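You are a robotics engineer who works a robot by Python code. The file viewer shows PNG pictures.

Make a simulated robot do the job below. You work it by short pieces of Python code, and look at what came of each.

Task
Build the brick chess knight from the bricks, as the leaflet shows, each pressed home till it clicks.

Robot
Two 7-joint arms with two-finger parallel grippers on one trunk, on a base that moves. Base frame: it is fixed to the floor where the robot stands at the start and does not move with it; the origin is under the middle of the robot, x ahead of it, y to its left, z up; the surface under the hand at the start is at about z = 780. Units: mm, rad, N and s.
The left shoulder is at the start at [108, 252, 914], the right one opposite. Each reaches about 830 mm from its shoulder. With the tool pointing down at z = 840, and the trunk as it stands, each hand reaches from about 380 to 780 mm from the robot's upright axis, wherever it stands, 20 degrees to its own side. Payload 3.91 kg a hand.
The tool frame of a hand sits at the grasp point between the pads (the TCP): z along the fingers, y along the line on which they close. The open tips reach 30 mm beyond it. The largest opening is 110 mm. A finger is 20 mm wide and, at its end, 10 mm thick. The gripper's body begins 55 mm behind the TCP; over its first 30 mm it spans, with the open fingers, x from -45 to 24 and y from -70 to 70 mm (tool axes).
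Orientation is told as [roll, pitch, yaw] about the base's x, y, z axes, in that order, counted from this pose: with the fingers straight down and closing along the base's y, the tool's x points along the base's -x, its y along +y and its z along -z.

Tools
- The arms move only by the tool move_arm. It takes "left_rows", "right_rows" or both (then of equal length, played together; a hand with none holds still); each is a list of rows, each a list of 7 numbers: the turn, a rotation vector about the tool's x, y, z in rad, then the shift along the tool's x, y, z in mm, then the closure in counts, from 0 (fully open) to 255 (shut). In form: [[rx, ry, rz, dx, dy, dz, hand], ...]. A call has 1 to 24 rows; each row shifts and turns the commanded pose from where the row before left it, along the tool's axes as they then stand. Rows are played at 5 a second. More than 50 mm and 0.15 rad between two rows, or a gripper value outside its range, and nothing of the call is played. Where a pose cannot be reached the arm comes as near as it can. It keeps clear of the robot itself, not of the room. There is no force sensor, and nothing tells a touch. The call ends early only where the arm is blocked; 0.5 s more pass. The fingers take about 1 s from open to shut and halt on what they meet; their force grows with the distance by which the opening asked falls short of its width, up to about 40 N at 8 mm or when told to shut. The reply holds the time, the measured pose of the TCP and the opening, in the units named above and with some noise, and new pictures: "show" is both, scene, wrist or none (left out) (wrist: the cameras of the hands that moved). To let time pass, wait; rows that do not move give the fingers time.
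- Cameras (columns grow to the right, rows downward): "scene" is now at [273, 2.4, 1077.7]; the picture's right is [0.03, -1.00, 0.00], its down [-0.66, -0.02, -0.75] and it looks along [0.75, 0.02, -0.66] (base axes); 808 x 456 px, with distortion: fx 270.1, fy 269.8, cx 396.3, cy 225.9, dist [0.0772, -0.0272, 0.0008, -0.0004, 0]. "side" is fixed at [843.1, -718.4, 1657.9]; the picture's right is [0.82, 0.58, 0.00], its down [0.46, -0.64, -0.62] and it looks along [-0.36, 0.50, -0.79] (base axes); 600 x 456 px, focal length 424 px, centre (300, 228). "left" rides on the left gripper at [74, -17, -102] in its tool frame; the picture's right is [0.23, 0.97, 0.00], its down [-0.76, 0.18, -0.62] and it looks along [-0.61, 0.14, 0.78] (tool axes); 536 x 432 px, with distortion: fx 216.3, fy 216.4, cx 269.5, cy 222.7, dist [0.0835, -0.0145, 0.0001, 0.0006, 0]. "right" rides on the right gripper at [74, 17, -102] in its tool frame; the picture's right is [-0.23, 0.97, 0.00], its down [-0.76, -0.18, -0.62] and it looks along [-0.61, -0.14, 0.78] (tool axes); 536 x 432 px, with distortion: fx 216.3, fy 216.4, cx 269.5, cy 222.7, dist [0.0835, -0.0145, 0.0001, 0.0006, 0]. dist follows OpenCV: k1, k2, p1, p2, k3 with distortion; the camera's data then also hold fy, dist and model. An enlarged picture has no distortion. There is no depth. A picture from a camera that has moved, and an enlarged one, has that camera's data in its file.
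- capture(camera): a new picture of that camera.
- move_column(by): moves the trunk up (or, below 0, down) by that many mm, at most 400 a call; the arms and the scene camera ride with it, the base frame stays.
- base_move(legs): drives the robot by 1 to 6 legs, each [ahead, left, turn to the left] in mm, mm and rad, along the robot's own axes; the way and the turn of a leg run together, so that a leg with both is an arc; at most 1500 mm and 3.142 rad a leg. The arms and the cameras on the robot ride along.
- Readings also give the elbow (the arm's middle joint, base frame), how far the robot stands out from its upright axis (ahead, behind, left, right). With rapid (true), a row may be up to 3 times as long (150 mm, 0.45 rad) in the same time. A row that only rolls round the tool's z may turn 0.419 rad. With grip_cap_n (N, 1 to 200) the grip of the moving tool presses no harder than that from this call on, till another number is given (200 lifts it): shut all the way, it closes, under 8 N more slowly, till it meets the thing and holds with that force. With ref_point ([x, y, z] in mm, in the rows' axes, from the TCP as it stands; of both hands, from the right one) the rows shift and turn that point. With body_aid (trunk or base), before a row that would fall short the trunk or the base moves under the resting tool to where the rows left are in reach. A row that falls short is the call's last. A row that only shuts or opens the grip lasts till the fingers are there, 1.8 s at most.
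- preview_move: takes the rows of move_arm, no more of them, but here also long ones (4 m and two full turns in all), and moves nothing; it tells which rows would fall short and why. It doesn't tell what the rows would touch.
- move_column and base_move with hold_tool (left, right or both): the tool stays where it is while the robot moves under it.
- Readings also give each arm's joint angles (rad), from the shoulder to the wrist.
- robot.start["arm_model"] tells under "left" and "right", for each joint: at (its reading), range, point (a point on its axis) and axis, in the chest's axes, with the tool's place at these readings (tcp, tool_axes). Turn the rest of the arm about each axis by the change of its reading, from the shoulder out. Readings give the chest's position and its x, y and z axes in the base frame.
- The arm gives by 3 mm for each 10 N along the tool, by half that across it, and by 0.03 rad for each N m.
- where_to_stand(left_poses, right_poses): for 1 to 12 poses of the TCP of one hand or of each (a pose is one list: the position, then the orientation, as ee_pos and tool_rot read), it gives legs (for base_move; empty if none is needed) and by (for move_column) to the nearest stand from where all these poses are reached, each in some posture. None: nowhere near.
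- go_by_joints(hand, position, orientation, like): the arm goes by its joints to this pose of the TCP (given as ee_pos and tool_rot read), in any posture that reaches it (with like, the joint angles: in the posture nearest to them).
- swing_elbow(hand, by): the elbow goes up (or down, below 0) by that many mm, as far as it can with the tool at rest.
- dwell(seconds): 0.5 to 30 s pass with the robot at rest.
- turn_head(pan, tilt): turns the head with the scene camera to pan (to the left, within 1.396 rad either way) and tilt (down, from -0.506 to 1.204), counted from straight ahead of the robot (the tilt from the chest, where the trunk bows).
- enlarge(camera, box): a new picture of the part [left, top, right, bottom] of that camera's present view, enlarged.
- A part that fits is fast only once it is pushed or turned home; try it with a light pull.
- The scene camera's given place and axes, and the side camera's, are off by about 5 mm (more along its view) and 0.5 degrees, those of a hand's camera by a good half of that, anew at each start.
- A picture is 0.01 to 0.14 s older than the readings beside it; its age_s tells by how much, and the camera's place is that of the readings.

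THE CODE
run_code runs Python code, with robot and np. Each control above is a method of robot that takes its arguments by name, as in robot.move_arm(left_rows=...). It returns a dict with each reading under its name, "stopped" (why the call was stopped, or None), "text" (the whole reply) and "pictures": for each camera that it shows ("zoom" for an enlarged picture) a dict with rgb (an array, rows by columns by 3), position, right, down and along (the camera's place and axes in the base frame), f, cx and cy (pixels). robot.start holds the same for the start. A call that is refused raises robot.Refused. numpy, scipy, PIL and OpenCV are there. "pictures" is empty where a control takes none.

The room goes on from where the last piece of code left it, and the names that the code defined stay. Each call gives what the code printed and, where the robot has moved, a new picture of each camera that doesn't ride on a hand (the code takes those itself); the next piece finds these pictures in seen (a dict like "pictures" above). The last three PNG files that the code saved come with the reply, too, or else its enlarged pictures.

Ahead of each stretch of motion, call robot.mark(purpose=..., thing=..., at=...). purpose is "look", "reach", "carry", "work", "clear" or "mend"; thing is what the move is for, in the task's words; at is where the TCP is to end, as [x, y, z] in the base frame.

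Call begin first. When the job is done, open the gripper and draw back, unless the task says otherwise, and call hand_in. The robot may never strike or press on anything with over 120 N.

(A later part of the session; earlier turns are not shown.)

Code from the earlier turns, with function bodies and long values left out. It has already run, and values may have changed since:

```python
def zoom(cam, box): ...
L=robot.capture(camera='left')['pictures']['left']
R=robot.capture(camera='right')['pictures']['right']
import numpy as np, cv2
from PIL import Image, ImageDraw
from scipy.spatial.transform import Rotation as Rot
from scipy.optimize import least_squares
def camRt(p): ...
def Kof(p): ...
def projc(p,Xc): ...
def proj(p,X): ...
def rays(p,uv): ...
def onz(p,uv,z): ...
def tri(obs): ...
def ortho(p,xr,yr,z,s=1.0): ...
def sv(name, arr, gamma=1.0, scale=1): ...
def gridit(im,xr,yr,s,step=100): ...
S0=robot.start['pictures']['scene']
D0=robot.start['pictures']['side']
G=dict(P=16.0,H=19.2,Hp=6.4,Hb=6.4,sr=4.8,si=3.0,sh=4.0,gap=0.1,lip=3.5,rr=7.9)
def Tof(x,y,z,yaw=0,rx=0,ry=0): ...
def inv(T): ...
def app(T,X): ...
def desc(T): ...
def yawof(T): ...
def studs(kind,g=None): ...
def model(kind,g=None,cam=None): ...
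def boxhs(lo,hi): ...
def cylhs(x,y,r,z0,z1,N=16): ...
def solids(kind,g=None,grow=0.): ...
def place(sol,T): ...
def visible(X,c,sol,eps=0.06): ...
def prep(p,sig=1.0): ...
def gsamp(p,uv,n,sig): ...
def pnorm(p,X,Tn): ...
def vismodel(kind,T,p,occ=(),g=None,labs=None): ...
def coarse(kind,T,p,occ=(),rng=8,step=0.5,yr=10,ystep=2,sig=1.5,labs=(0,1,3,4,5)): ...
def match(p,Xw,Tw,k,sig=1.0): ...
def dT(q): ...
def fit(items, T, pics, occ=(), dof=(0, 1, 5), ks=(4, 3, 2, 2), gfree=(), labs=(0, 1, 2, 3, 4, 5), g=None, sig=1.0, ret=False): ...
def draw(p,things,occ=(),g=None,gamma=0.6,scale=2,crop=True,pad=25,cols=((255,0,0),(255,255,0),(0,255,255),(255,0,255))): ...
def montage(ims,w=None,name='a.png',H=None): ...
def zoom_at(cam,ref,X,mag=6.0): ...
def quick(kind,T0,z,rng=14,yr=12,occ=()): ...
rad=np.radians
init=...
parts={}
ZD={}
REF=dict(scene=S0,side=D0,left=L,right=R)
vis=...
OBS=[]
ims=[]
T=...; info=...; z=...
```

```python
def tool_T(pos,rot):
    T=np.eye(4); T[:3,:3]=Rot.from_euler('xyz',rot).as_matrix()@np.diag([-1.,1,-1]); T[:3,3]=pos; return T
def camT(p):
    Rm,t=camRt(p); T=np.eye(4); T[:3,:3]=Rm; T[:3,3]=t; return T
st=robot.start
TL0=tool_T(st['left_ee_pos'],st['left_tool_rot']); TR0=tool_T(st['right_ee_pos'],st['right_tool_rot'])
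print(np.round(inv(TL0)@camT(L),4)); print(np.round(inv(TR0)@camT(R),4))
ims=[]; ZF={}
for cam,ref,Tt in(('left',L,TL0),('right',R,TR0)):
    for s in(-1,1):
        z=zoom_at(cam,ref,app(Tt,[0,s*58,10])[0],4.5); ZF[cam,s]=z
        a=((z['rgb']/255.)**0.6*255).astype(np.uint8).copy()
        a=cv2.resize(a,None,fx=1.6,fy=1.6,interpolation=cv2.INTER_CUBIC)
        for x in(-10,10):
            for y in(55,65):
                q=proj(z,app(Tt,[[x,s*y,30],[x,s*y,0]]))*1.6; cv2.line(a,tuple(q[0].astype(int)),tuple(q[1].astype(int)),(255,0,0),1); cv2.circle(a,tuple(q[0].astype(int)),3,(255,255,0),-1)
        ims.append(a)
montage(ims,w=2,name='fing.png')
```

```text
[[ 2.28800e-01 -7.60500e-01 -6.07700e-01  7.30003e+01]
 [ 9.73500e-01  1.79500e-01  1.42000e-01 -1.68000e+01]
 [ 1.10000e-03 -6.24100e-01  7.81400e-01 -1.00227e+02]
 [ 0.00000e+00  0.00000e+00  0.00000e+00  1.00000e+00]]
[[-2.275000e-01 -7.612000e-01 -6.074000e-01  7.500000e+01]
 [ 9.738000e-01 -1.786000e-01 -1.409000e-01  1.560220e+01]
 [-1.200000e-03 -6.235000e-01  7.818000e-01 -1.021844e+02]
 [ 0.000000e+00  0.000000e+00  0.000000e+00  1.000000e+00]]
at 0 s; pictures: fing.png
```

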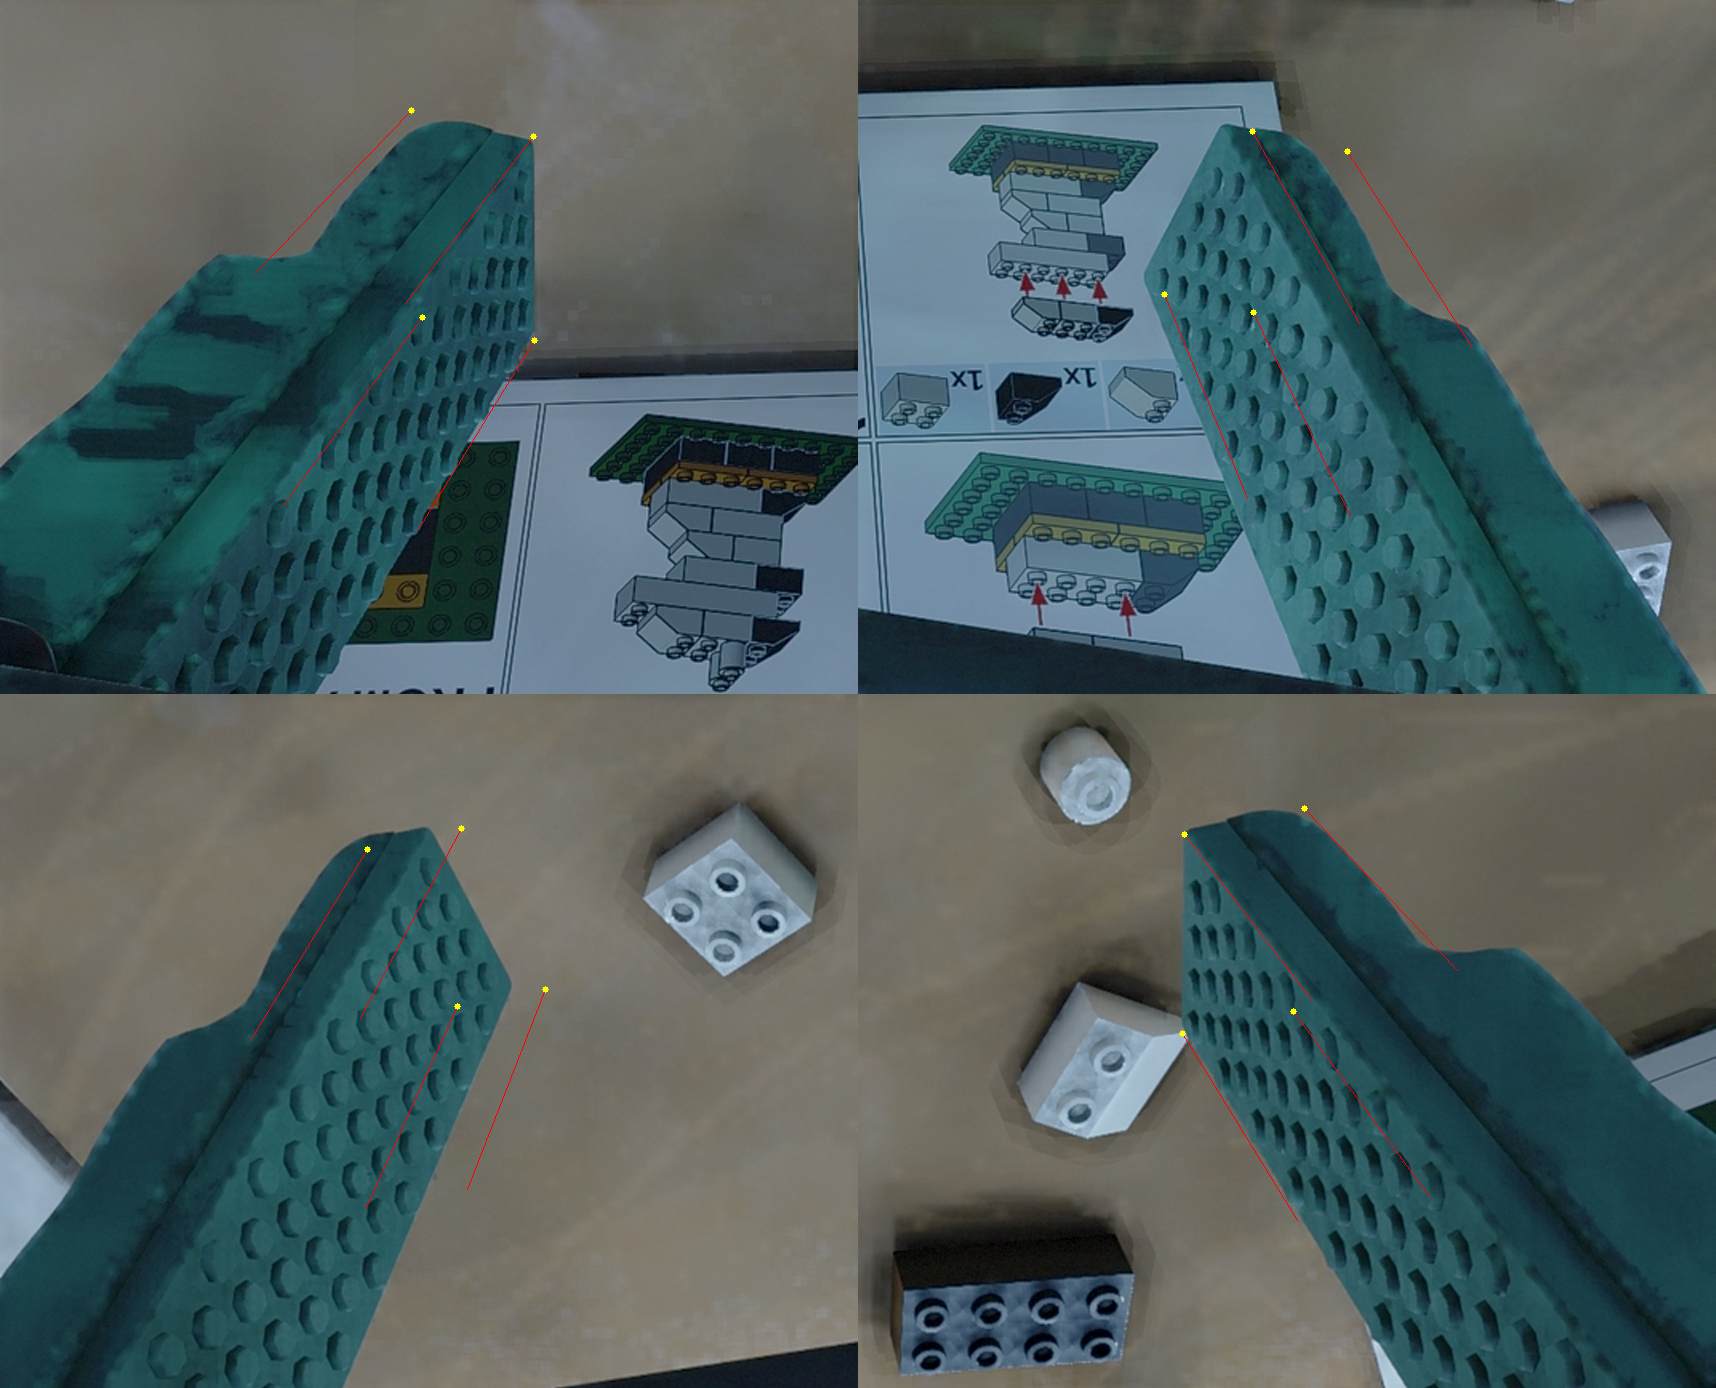

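```python
def withT(p,T):
    q={k:v for k,v in p.items()}; q['position']=T[:3,3].copy(); q['right']=T[:3,0].copy(); q['down']=T[:3,1].copy(); q['along']=T[:3,2].copy(); return q
cams=['scene','side','left','right']; keys=list(parts)
ZT=777.0
def unpack(z):
    C={c:camT(REF[c])@dT(np.r_[z[6*i:6*i+3],z[6*i+3:6*i+6]/500]) for i,c in enumerate(cams)}
    Pp={k:Tof(parts[k][1][0,3]+z[24+3*i],parts[k][1][1,3]+z[25+3*i],ZT,yawof(parts[k][1])+z[26+3*i]/30) for i,k in enumerate(keys)}
    return C,Pp
def res(z):
    C,Pp=unpack(z); o=[]
    for ob in OBS:
        sl=slice(None,None,2 if ob['k']!='BASE' else 5)
        Xc=app(inv(C[ob['cam']])@Pp[ob['k']],ob['Xl'][sl]); o.append(ob['w'][sl]*((projc(ob['p'],Xc)-ob['m'][sl])*ob['n'][sl]).sum(1))
    sg=np.array([[5,5,8,4.4,4.4,4.4],[5,5,8,4.4,4.4,4.4],[2.5,2.5,4,2.5,2.5,2.5],[2.5,2.5,4,2.5,2.5,2.5]]).ravel()
    o.append(z[:24]/sg*0.5); o.append(z[24:]*1e-3)
    return np.concatenate(o)
s=least_squares(res,np.zeros(24+3*len(keys)),loss='soft_l1',f_scale=0.5,max_nfev=40)
C0,Pp=unpack(s.x); print(np.median(np.abs(s.fun)))
for i,c in enumerate(cams): print(c,np.round(s.x[6*i:6*i+3],2),np.round(np.degrees(s.x[6*i+3:6*i+6]/500),3))
for k in keys: print(k,desc(Pp[k]))
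print('left HE',np.round(inv(TL0)@C0['left'],4)); print('right HE',np.round(inv(TR0)@C0['right'],4))
Sc=withT(S0,C0['scene']); Dc=withT(D0,C0['side'])
ims=[]; ZZ={}
for nm,cam,uv in [('sTL','scene',(237,8)),('sBL','scene',(287,242)),('sBR','scene',(537,205)),('dTL','side',(481,113)),('dTR','side',(463,248)),('dBR','side',(362,291)),('dBB','side',(444,319)),('dBL','side',(397,175))]:
    h,w=REF[cam]['rgb'].shape[:2]; bw,bh=w/12,h/12; c=np.clip(uv,[bw,bh],[w-bw,h-bh])
    z=robot.enlarge(camera=cam,box=[float(c[0]-bw),float(c[1]-bh),float(c[0]+bw),float(c[1]+bh)])['pictures']['zoom']; ZZ[nm]=withT(z,C0[cam])
    a=((z['rgb']/255.)**0.6*255).astype(np.uint8); a=np.pad(a,((0,456-a.shape[0]),(0,808-a.shape[1]),(0,0)))[:, :640].copy(); cv2.putText(a,nm,(3,20),0,0.7,(255,255,0),2); ims.append(a)
montage(ims,w=3,name='leaf.png')
```

```text
0.2639543777729431
scene [-0.97  2.91  8.22] [-0.272  0.057  0.024]
side [-1.72  1.11  1.94] [ 0.07   0.063 -0.029]
left [ 0.43  0.97 -3.1 ] [-0.2    0.045  0.272]
right [-0.31 -0.35  3.11] [ 0.197  0.156 -0.184]
K1 xyz [474.39 -26.74 777.  ]  rx 0.00 ry 0.00 yaw 74.96 deg
K2 xyz [ 693.04 -322.36  777.  ]  rx 0.00 ry 0.00 yaw 82.52 deg
K3 xyz [ 791.11 -423.45  777.  ]  rx 0.00 ry 0.00 yaw 55.10 deg
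Y1 xyz [387.1  196.88 777.  ]  rx 0.00 ry 0.00 yaw 10.89 deg
Y2 xyz [528.89 353.67 777.  ]  rx 0.00 ry 0.00 yaw 75.21 deg
Y3 xyz [355.68 385.3  777.  ]  rx 0.00 ry 0.00 yaw 107.79 deg
Y4 xyz [904.87 -68.42 777.  ]  rx 0.00 ry 0.00 yaw 19.04 deg
W24 xyz [ 422.8  -129.25  777.  ]  rx 0.00 ry 0.00 yaw -25.47 deg
W23a xyz [373.45 282.51 777.  ]  rx 0.00 ry 0.00 yaw 1.63 deg
W23b xyz [ 770.6 -291.1  777. ]  rx 0.00 ry 0.00 yaw 47.47 deg
W22a xyz [ 594.17 -508.54  777.  ]  rx 0.00 ry 0.00 yaw 22.96 deg
W22b xyz [ 915.02 -136.77  777.  ]  rx 0.00 ry 0.00 yaw 29.63 deg
K22 xyz [804.9  298.09 777.  ]  rx 0.00 ry 0.00 yaw 36.81 deg
W26 xyz [728.19 372.51 777.  ]  rx 0.00 ry 0.00 yaw 28.28 deg
WS1 xyz [ 514.4  -129.31  777.  ]  rx 0.00 ry 0.00 yaw -84.85 deg
WS2 xyz [ 619.76 -292.    777.  ]  rx 0.00 ry 0.00 yaw 57.29 deg
WS3 xyz [509.16 219.17 777.  ]  rx 0.00 ry 0.00 yaw 0.02 deg
KS1 xyz [500.22 163.08 777.  ]  rx 0.00 ry 0.00 yaw -2.28 deg
KS2 xyz [ 594.13 -426.21  777.  ]  rx 0.00 ry 0.00 yaw -112.78 deg
R1 xyz [ 539.58 -296.1   777.  ]  rx 0.00 ry 0.00 yaw -2.83 deg
R2 xyz [ 716.65 -408.32  777.  ]  rx 0.00 ry 0.00 yaw -1.73 deg
RED xyz [884.76 112.93 777.  ]  rx 0.00 ry 0.00 yaw -21.08 deg
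BASE xyz [ 465.49 -435.81  777.  ]  rx 0.00 ry 0.00 yaw -81.77 deg
left HE [[ 2.257000e-01 -7.594000e-01 -6.102000e-01  7.424450e+01]
 [ 9.742000e-01  1.743000e-01  1.434000e-01 -1.664480e+01]
 [-2.500000e-03 -6.268000e-01  7.792000e-01 -1.032535e+02]
 [ 0.000000e+00  0.000000e+00  0.000000e+00  1.000000e+00]]
right HE [[-2.23400e-01 -7.64000e-01 -6.05300e-01  7.34450e+01]
 [ 9.74700e-01 -1.75900e-01 -1.37600e-01  1.49234e+01]
 [-1.40000e-03 -6.20800e-01  7.84000e-01 -9.95380e+01]
 [ 0.00000e+00  0.00000e+00  0.00000e+00  1.00000e+00]]
at 0 s; pictures: leaf.png
```

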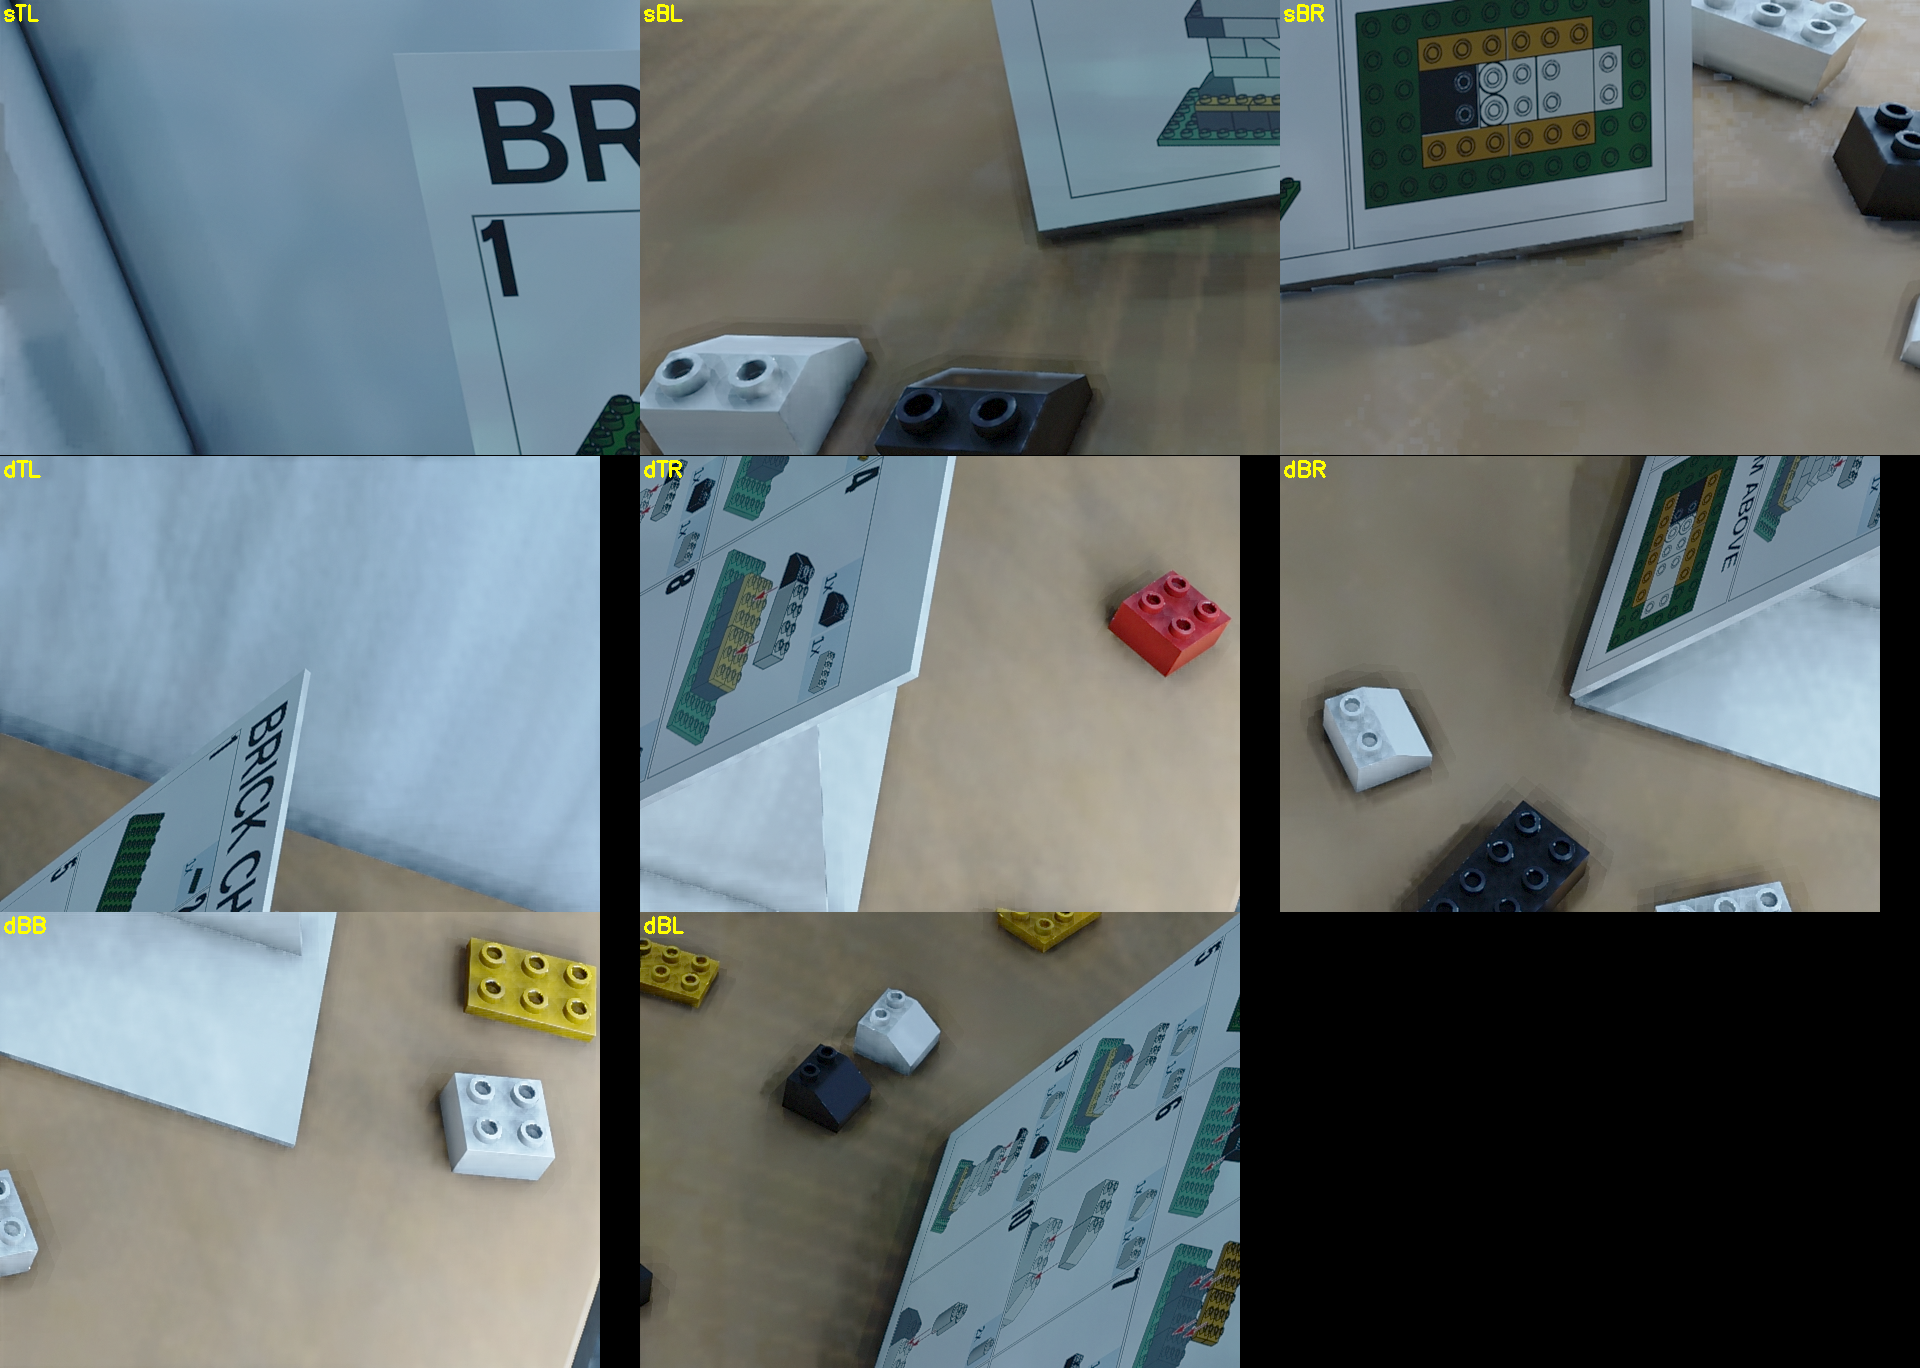

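```python
TLc=tri([(ZZ['sTL'],(394,54)),(ZZ['dTL'],(305,669-456))]); BLc=tri([(ZZ['sBL'],(1039-640,231)),(ZZ['dBL'],(950-640,1137-912))]); BRc=tri([(ZZ['sBR'],(1693-1280,220)),(ZZ['dBR'],(1571-1280,695-456))])
print(TLc,BLc,BRc)
TRc=TLc[0]+BRc[0]-BLc[0]; print(TRc, proj(ZZ['dTR'],TRc), (911-640,669-456))
print('base rear right',onz(ZZ['dBB'],(296,1143-912),781))
for uv in [(97,427),(357,100),(551,160),(459,454)]: print('table',onz(Dc,uv,777))
parts={k:(parts[k][0],Pp[k]) for k in keys}
parts['Y3']=('p23',Tof(353.5,389,777,rad(107.8)))
AM=robot.start['arm_model']
lib2 = r'''
def chestT(r):
    T=np.eye(4); T[:3,:3]=np.array(r['chest axes']).T; U,S,Vt=np.linalg.svd(T[:3,:3]); T[:3,:3]=U@Vt; T[:3,3]=r['chest position']; return T
_AM={}
for h in('left','right'):
    m=AM[h]; T0=np.eye(4); A=np.array(m['tool_axes']).T; U,S,Vt=np.linalg.svd(A); T0[:3,:3]=U@Vt; T0[:3,3]=m['tcp']
    ax=np.array(m['axis']); ax/=np.linalg.norm(ax,axis=1,keepdims=True)
    _AM[h]=(np.array(m['at']),np.array(m['point']),ax,T0,np.array(m['range']))
def _rod(a,t):
    K=np.array([[0,-a[2],a[1]],[a[2],0,-a[0]],[-a[1],a[0],0]]); return np.eye(3)+np.sin(t)*K+(1-np.cos(t))*K@K
def fk(h,q,C):
    at,pt,ax,T0,rg=_AM[h]; M=C.copy(); P=[];A=[]
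    for i in range(7):
        P.append(M[:3,:3]@pt[i]+M[:3,3]); A.append(M[:3,:3]@ax[i])
        J=np.eye(4); J[:3,:3]=_rod(ax[i],q[i]-at[i]); J[:3,3]=pt[i]-J[:3,:3]@pt[i]; M=M@J
    return M@T0,np.array(P),np.array(A)
def ik(h,T,C,q0,it=60,marg=0.03,center=0.0):
    rg=_AM[h][4]; q=np.clip(np.array(q0,float),rg[:,0]+marg,rg[:,1]-marg)
    for _ in range(it):
        F,P,A=fk(h,q,C); e=np.r_[(T[:3,3]-F[:3,3])/300,Rot.from_matrix(T[:3,:3]@F[:3,:3].T).as_rotvec()]
        if np.linalg.norm(e)<1e-4: break
        J=np.vstack([np.cross(A,F[:3,3]-P).T/300,A.T]); e=e*min(1,0.4/np.linalg.norm(e))
        free=np.ones(7)
        for k in range(3):
            Jf=J*free; dq=Jf.T@np.linalg.solve(Jf@Jf.T+1e-3*np.eye(6),e)
            bad=((q+dq<rg[:,0]+marg)|(q+dq>rg[:,1]-marg))&(free>0)&(np.minimum(q-rg[:,0],rg[:,1]-q)<marg+1e-3)
            if not bad.any(): break
            free[bad]=0
        q=np.clip(q+dq,rg[:,0]+marg,rg[:,1]-marg)
    F,P,A=fk(h,q,C)
    return q,np.linalg.norm(T[:3,3]-F[:3,3])+300*np.linalg.norm(Rot.from_matrix(T[:3,:3]@F[:3,:3].T).as_rotvec())
def tool_T(pos,rot):
    T=np.eye(4); T[:3,:3]=Rot.from_euler('xyz',rot).as_matrix()@np.diag([-1.,1,-1]); T[:3,3]=pos; return T
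def TT(x,y,z,yaw_deg): return tool_T([x,y,z],[0,0,np.radians(yaw_deg)])
def rpy(T): return Rot.from_matrix(T[:3,:3]@np.diag([-1.,1,-1])).as_euler('xyz')
def tdesc(T): return '%s rpy %s'%(np.round(T[:3,3],2),np.round(np.degrees(rpy(T)),2))
def camT(p):
    Rm,t=camRt(p); T=np.eye(4); T[:3,:3]=Rm; T[:3,3]=t; return T
def withT(p,T):
    q={k:v for k,v in p.items()}; q['position']=T[:3,3].copy(); q['right']=T[:3,0].copy(); q['down']=T[:3,1].copy(); q['along']=T[:3,2].copy(); return q
'''
open('lib2.py','w').write(lib2); exec(lib2)
CH0=chestT(st)
for h in('left','right'):
    F,P,A=fk(h,st[h+'_joint angles'],CH0); print(h,tdesc(F)); print(np.round(P))
```

```text
(array([ 707.7224901 ,  211.90292784, 1042.15584578]), [np.float64(0.014914776403237321), np.float64(0.014914776403263367)]) (array([563.10547053, 173.50214059, 780.96157092]), [np.float64(0.6006085318700355), np.float64(0.6006085318699894)]) (array([ 671.01102115, -232.70251245,  782.08223901]), [np.float64(0.335156073213014), np.float64(0.33515607321294805)])
[ 815.62804071 -194.3017252  1043.27651388] [[271.29021471 213.7092147 ]] (271, 213)
base rear right [[ 857.0942695  -183.07089604  781.        ]]
table [[ 405.33466067 -777.63187948  777.        ]]
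table [[276.09394602 420.9440792  777.        ]]
table [[908.59659616 499.32178622 777.        ]]
table [[ 991.8612277  -418.57311693  777.        ]]
left [ 476.08   -9.21 1039.28] rpy [ 0.06 -0.01  0.04]
[[ 108.  181.  914.]
 [ 108.  251.  914.]
 [ 195.  260.  963.]
 [ 394.  252. 1087.]
 [ 438.  176. 1140.]
 [ 476.   -9. 1229.]
 [ 476.   -9. 1174.]]
right [ 457.53 -397.64 1046.83] rpy [-0.05 -0.04  0.  ]
[[ 108. -183.  914.]
 [ 108. -253.  914.]
 [ 123. -328.  978.]
 [ 182. -493. 1134.]
 [ 273. -478. 1180.]
 [ 457. -397. 1237.]
 [ 457. -398. 1182.]]
at 0 s; pictures: none, as the robot has not moved
```

```python
z=robot.enlarge(camera='side',box=[20,0,420,304])['pictures']['zoom']; z=withT(z,C0['side'])
sc=3
a=cv2.resize(((z['rgb']/255.)**0.5*255).astype(np.uint8),None,fx=sc,fy=sc,interpolation=cv2.INTER_CUBIC)
def sphere(a,z,X,r,col,sc):
    c=np.array(z['position']); d=X-c; d/=np.linalg.norm(d); u=np.cross(d,[0,0,1]); u/=np.linalg.norm(u); v=np.cross(d,u); t=np.linspace(0,2*np.pi,60)
    q=proj(z,X+r*(np.cos(t)[:,None]*u+np.sin(t)[:,None]*v))*sc; cv2.polylines(a,[q.astype(np.int32)],True,col,1,cv2.LINE_AA)
for h in('left','right'):
    F,P,A=fk(h,st[h+'_joint angles'],CH0)
    W=P[5]; 
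    for d,r in((0,50),(60,60),(110,70),(170,60),(230,50)):
        sphere(a,z,W-A[4]*d*np.sign(A[4]@(W-P[3])),r,(255,0,0),sc)
    sphere(a,z,P[3],60,(255,255,0),sc); sphere(a,z,P[1],70,(0,255,255),sc)
    sphere(a,z,app(F,[0,0,-135])[0],45,(255,0,255),sc); sphere(a,z,app(F,[74,17 if h=='right' else -17,-102])[0],15,(0,255,0),sc)
for zz in range(0,1001,100):
    q=(proj(z,[0,0,zz])[0]*sc).astype(int); cv2.circle(a,tuple(q),3,(255,255,0),-1); cv2.putText(a,str(zz),tuple(q),0,0.5,(255,255,0),1)
Image.fromarray(a).save('arm.png')
for zz in(0,100,200,300): print(zz,onz(Dc,[(207,268),(232,245),(272,205)],zz))
```

```text
0 [[-1.26216254e+02 -9.47100026e+01  0.00000000e+00]
 [-1.18566496e+02  7.17867850e+01 -2.27373675e-13]
 [-1.18347951e+02  3.86368981e+02  0.00000000e+00]]
100 [[ -67.76777181 -132.4234274   100.        ]
 [ -60.58004347   24.01729848  100.        ]
 [ -60.37469794  319.59937986  100.        ]]
200 [[  -9.31928986 -170.13685217  200.        ]
 [  -2.59359108  -23.75218805  200.        ]
 [  -2.40144523  252.82977908  200.        ]]
300 [[  49.12919209 -207.85027694  300.        ]
 [  55.39286131  -71.52167459  300.        ]
 [  55.57180748  186.0601783   300.        ]]
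at 0 s; pictures: arm.png
```

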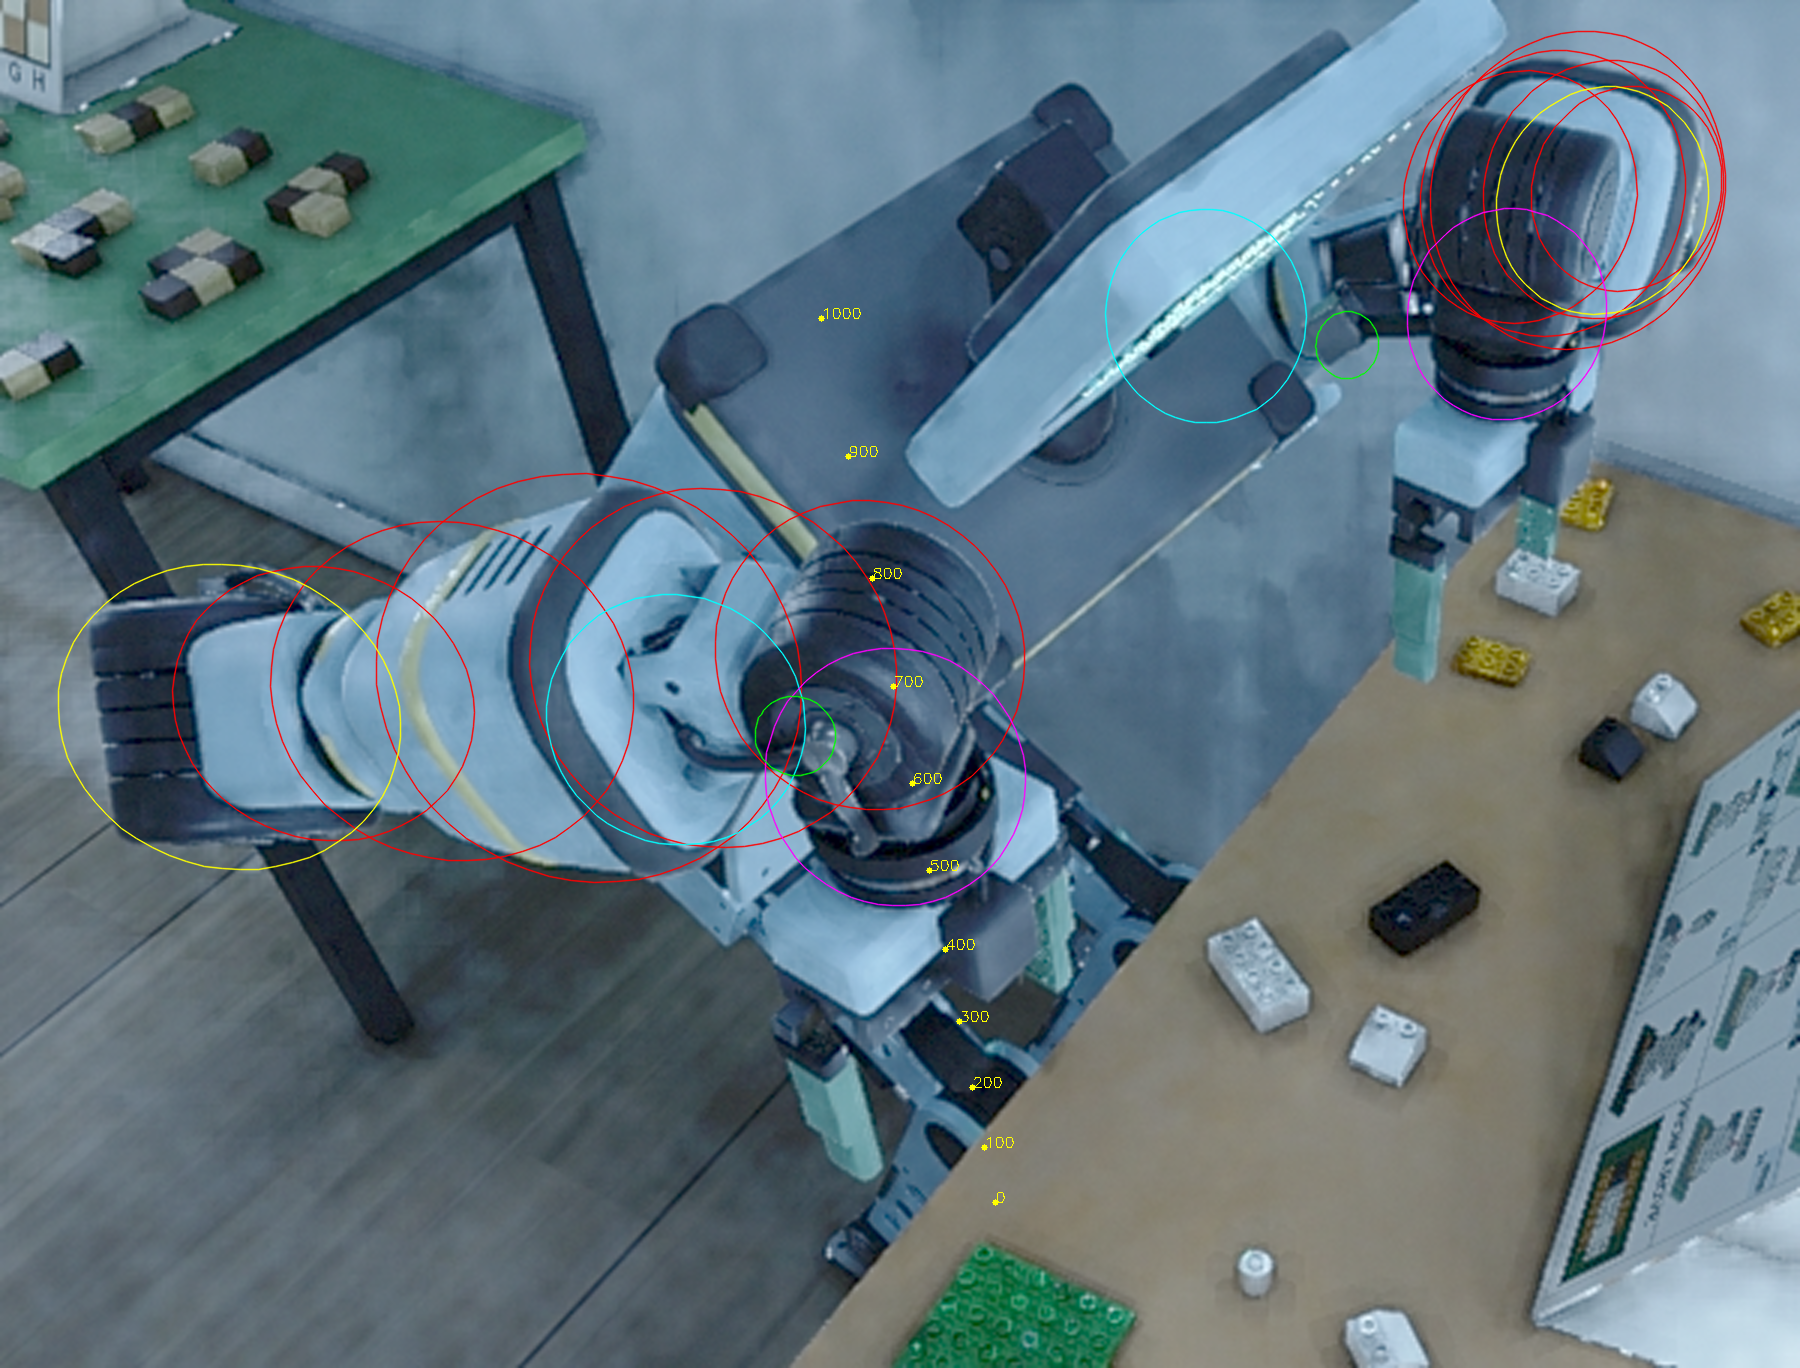

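```python
def rel_row(Ta,Tb,g):
    D=inv(Ta)@Tb; return [float(v) for v in Rot.from_matrix(D[:3,:3]).as_rotvec()]+[float(v) for v in D[:3,3]]+[int(g)]
for tgt in [TT(905,-68,808,-71),TT(700,-252,808,0),TT(730,-252,808,0),TT(760,-252,808,0),TT(600,-252,1200,0),TT(660,-252,1100,0)]:
    r=robot.preview_move(right_rows=[rel_row(TR0,tgt,0)]); print(tdesc(tgt),'\n',r['text'])
print(r.keys())
z=robot.enlarge(camera='side',box=[380,215,480,330])['pictures']['zoom']; ZP=withT(z,C0['side']); sv('prop.png',z['rgb'],1.2,2)
```

```text
[905. -68. 808.] rpy [  0.   0. -71.] 
 right hand would fall short: row 1 (row 1: joint 2 at its end (1 is at the shoulder); short by 370.0 mm and 0.75 rad; no clear posture reaches the last pose from here; it does with the base 300.0 mm ahead and 0.0 to the left; with body_aid the robot looks for a place from which the rows are in reach)
[ 700. -252.  808.] rpy [0. 0. 0.] 
 right hand would fall short: row 1 (row 1: joint 2 at its end (1 is at the shoulder); short by 48.0 mm and 0.0 rad; another posture of the arm reaches the last pose; with body_aid the robot looks for a place from which the rows are in reach)
[ 730. -252.  808.] rpy [0. 0. 0.] 
 right hand would fall short: row 1 (row 1: joint 2 at its end (1 is at the shoulder); short by 86.0 mm and 0.0 rad; another posture of the arm reaches the last pose; with body_aid the robot looks for a place from which the rows are in reach)
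[ 760. -252.  808.] rpy [0. 0. 0.] 
 right hand would fall short: row 1 (row 1: joint 2 at its end (1 is at the shoulder); short by 123.0 mm and 0.0 rad; no clear posture reaches the last pose from here; it does with the base 100.0 mm ahead and 0.0 to the left; it does with the tool turned by [0.367, -0.367, 0.0] rad about the base axes; with body_aid the robot looks for a place from which the rows are in reach)
[ 600. -252. 1200.] rpy [0. 0. 0.] 
 right hand would fall short: row 1 (row 1: joint 2, 6 at its end (1 is at the shoulder); short by 136.0 mm and 0.0 rad; the last pose is in reach with the trunk moved by 250.0 mm; with body_aid the robot looks for a place from which the rows are in reach)
[ 660. -252. 1100.] rpy [0. 0. 0.] 
 right hand would fall short: row 1 (row 1: joint 2, 6 at its end (1 is at the shoulder); short by 111.0 mm and 0.0 rad; the last pose is in reach with the trunk moved by 100.0 mm; with body_aid the robot looks for a place from which the rows are in reach)
dict_keys(['stopped', 'text', 'right hand would fall short', 'pictures'])
at 0 s; pictures: scene, side, prop.png
```

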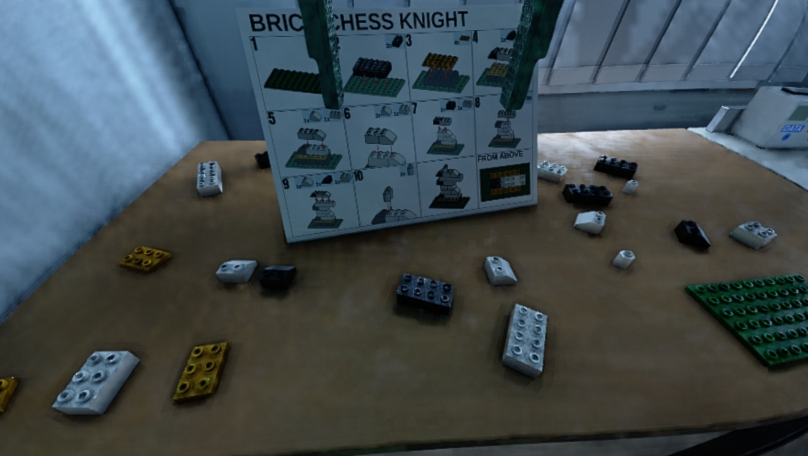

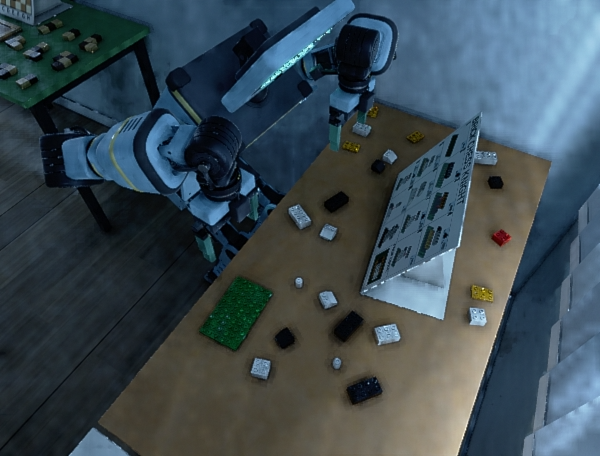

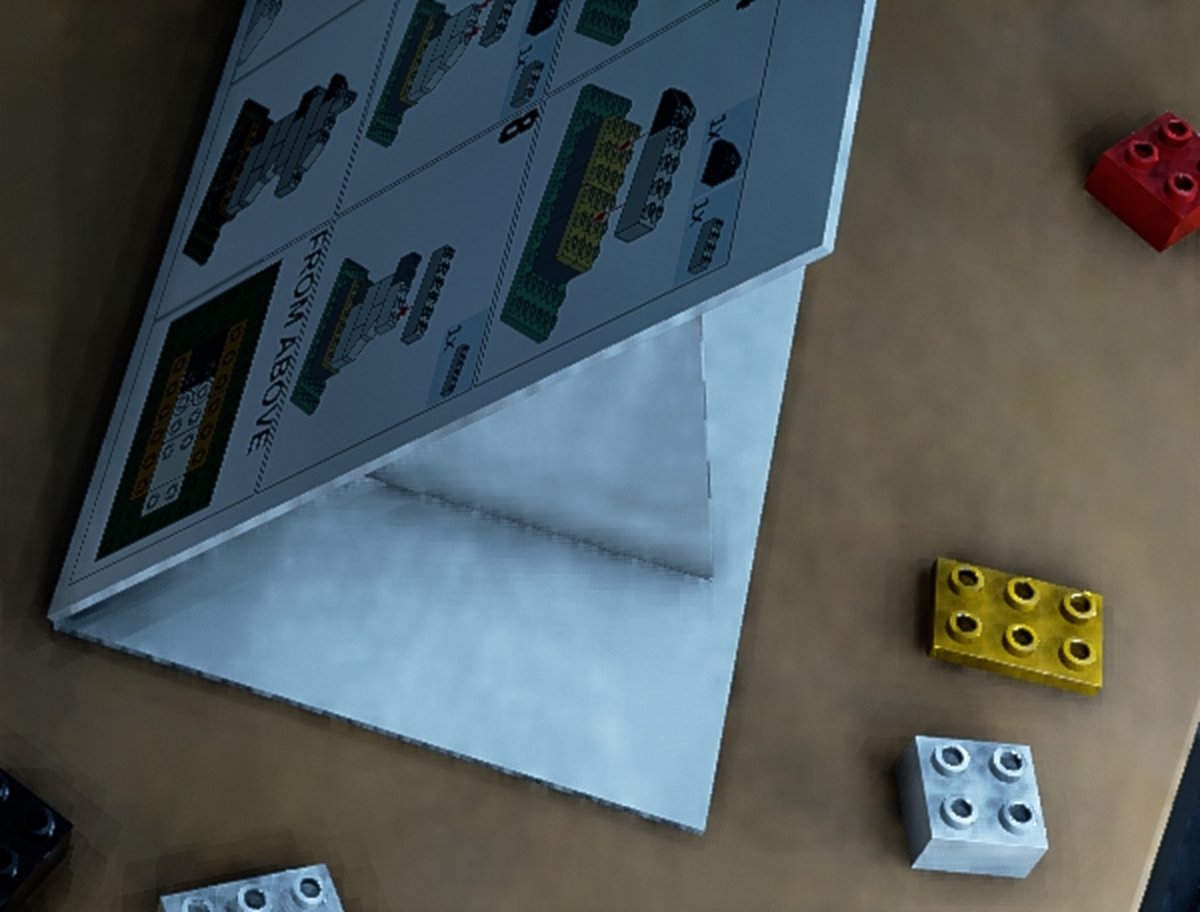

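```python
z=robot.enlarge(camera='side',box=[350,80,450,156])['pictures']['zoom']; ZW1=withT(z,C0['side']); sv('w1.png',z['rgb'],0.6,1.5)
z=robot.enlarge(camera='side',box=[0,40,220,207])['pictures']['zoom']; ZW2=withT(z,C0['side']); sv('w2.png',z['rgb'],0.6,1.5)
z=robot.enlarge(camera='scene',box=[0,60,320,340])['pictures']['zoom']; ZW3=withT(z,C0['scene']); sv('w3.png',z['rgb'],0.7,1.5)
```

```text
at 0 s; pictures: w1.png, w2.png, w3.png
```

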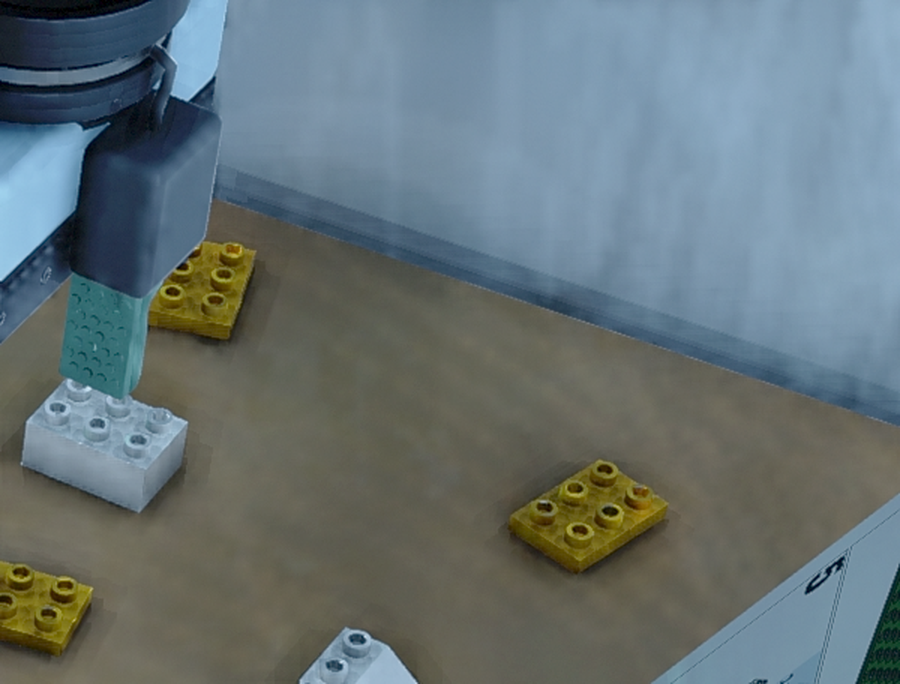

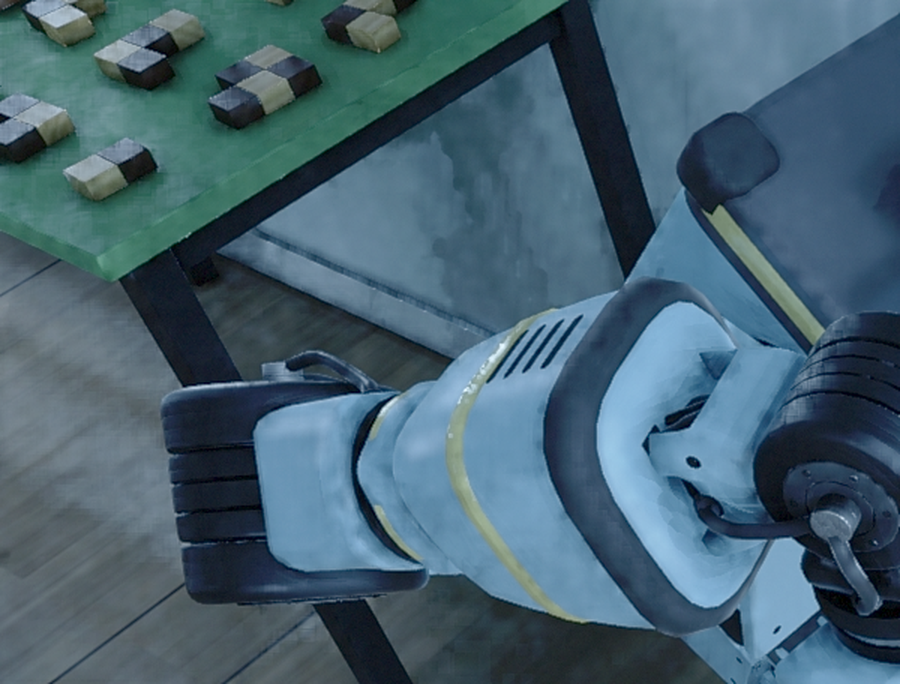

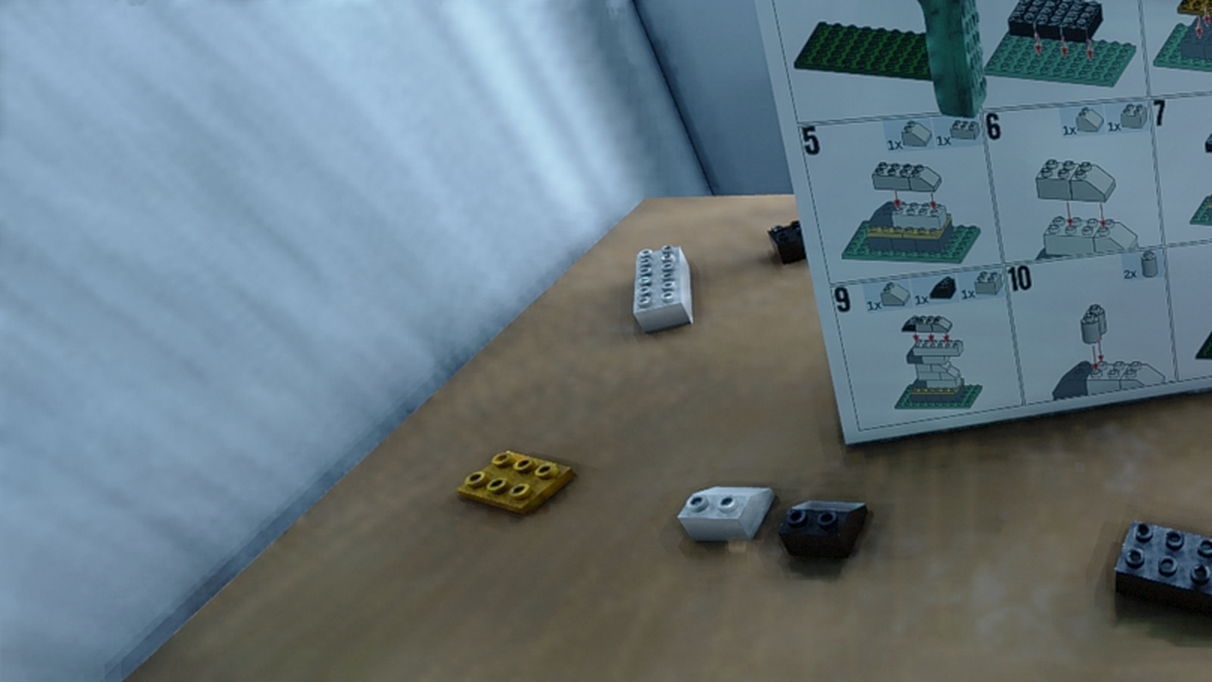

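```python
print('table left edge',onz(ZW1,np.array([(215,199),(899,427)])/1.5,777), onz(ZW3,np.array([(120,681),(645,197)])/1.5,777))
print('skirting foot',onz(ZW2,np.array([(217,251),(453,360)])/1.5,0))
# room corner (vertical line) seen by the scene camera: azimuth
t,v=rays(ZW3,np.array([(634,2),(714,194)])/1.5); print(t,v,np.degrees(np.arctan2(v[:,1],v[:,0])))
print('rear wall foot',onz(Dc,[(497,332),(552,243),(470,420)],0))
print('table front edge',onz(Dc,[(97,427),(200,303),(330,145)],777))
print('prop corner',onz(ZP,np.array([(712,579),(366,475)])/2,780))
```

```text
table left edge [[329.69929625 444.19172585 777.        ]
 [597.79553497 467.26476363 777.        ]] [[409.91956481 452.89931717 777.        ]
 [913.54031859 494.77608082 777.        ]]
skirting foot [[-1825.35691442   272.36693707     0.        ]
 [-1302.94868801   311.90972382     0.        ]]
[ 277.26470792    3.48312908 1070.10746008] [[ 0.82425066  0.54430186 -0.15603312]
 [ 0.78083491  0.51426567 -0.35472195]] [33.43916167 33.36929929]
rear wall foot [[ 1.07656858e+03  3.72010518e+02  0.00000000e+00]
 [ 1.13562303e+03  9.77638243e+02 -2.27373675e-13]
 [ 1.11421744e+03 -2.33193503e+01  0.00000000e+00]]
table front edge [[ 405.33466067 -777.63187948  777.        ]
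 [ 380.88308005 -467.88285182  777.        ]
 [ 327.23281062  169.51537488  777.        ]]
prop corner [[ 825.57483288 -105.44056293  780.        ]
 [ 724.72187984 -132.51128539  780.        ]]
at 0 s; pictures: none, as the robot has not moved
```

```python
LOG=[]
def show(r):
    for k in ['stopped','t','left_ee_pos','left_tool_rot','left_gripper_width','left_joint angles','left_elbow','right_ee_pos','right_tool_rot','right_gripper_width','right_joint angles','right_elbow','trunk travel left (down, up)','robot x, y, heading','stands out','chest position','chest axes','head pan, tilt']:
        if k in r: print(k,r[k])
robot.mark(purpose='reach',thing='first black 2x4 brick',at=[474,-27,815])
r=robot.move_column(by=200); LOG.append(r); print(r['text'])
```

```text
t: 3.0
left_ee_pos: [476.4, -7.5, 1238.9]
left_tool_rot: [0.0, 0.003, 0.002]
left_gripper_width: 109.6
left_joint angles: [2.621, 0.038, -1.342, 1.079, -1.168, 2.016, -1.941]
left_elbow: [351.5, 234.1, 1284.2]
right_ee_pos: [457.9, -397.1, 1246.9]
right_tool_rot: [0.001, 0.002, 0.0]
right_gripper_width: 110.0
right_joint angles: [0.19, 2.386, 0.628, 1.396, 2.318, -1.819, 0.318]
right_elbow: [174.8, -465.7, 1339.1]
trunk travel left (down, up): [-375.0, 139.0]
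robot x, y, heading: [-1.9, 1.9, -0.001]
stands out: [525.0, 300.0, 313.0, 545.0]
chest position: [52.0, 0.5, 1117.4]
chest axes: [[0.8729, 0.0001, -0.4879], [0.0, 1.0, 0.0001], [0.4879, -0.0001, 0.8729]]
head pan, tilt: [0.028, 0.717]
at 3 s; pictures: scene, side
```

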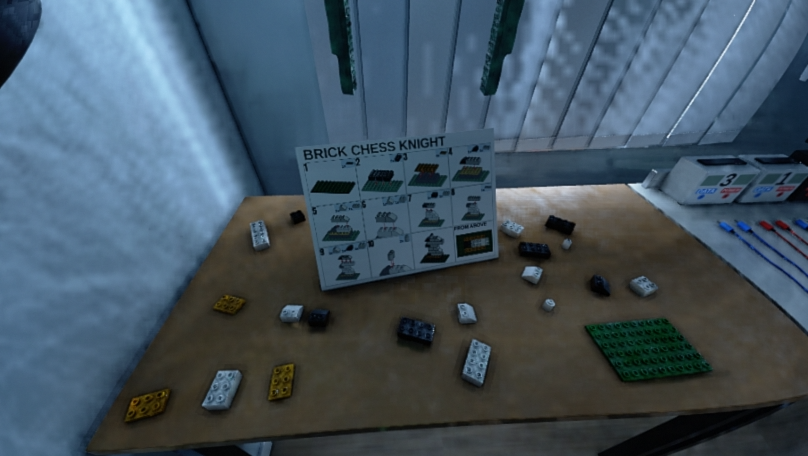

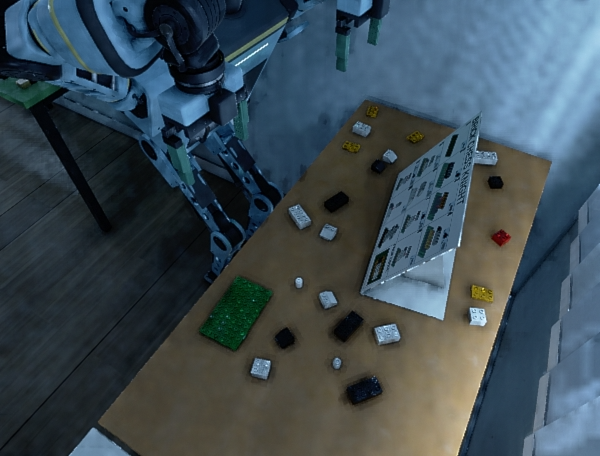

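```python
S1=seen['scene']; print({k:v for k,v in S1.items() if k!='rgb'})
a=zoom('scene',[400,148,500,215]); sv('a.png',a['rgb'],0.6,1.8)
z=robot.enlarge(camera='side',box=[60,0,420,300])['pictures']['zoom']; z=withT(z,C0['side']); ZB=z
sc=2.5
a=cv2.resize(((z['rgb']/255.)**0.5*255).astype(np.uint8),None,fx=sc,fy=sc,interpolation=cv2.INTER_CUBIC)
CH1=chestT(r)
for zz in range(0,1201,100):
    q=(proj(z,[0,0,zz])[0]*sc).astype(int); cv2.circle(a,tuple(q),3,(255,255,0),-1); cv2.putText(a,str(zz),tuple(q),0,0.5,(255,255,0),1)
for y in(-150,150):
    for zc in range(-400,101,100):
        q=(proj(z,app(CH1,[120,y,zc]))[0]*sc).astype(int); cv2.circle(a,tuple(q),3,(255,0,0),-1); cv2.putText(a,str(zc),tuple(q),0,0.5,(255,0,0),1)
Image.fromarray(a).save('arm.png')
```

```text
{'position': array([ 212.1,    2.3, 1284.8]), 'right': array([ 2.760e-02, -9.996e-01, -1.000e-04]), 'down': array([-0.6566, -0.0181, -0.754 ]), 'along': array([ 0.7537,  0.0209, -0.6569]), 'f': 270.1, 'cx': 396.3, 'cy': 225.9, 'fy': 269.8, 'dist': array([ 0.0772, -0.0272,  0.0008, -0.0004,  0.    ]), 'model': 'radial', 'age_s': 0.047}
at 3 s; pictures: a.png, arm.png
```

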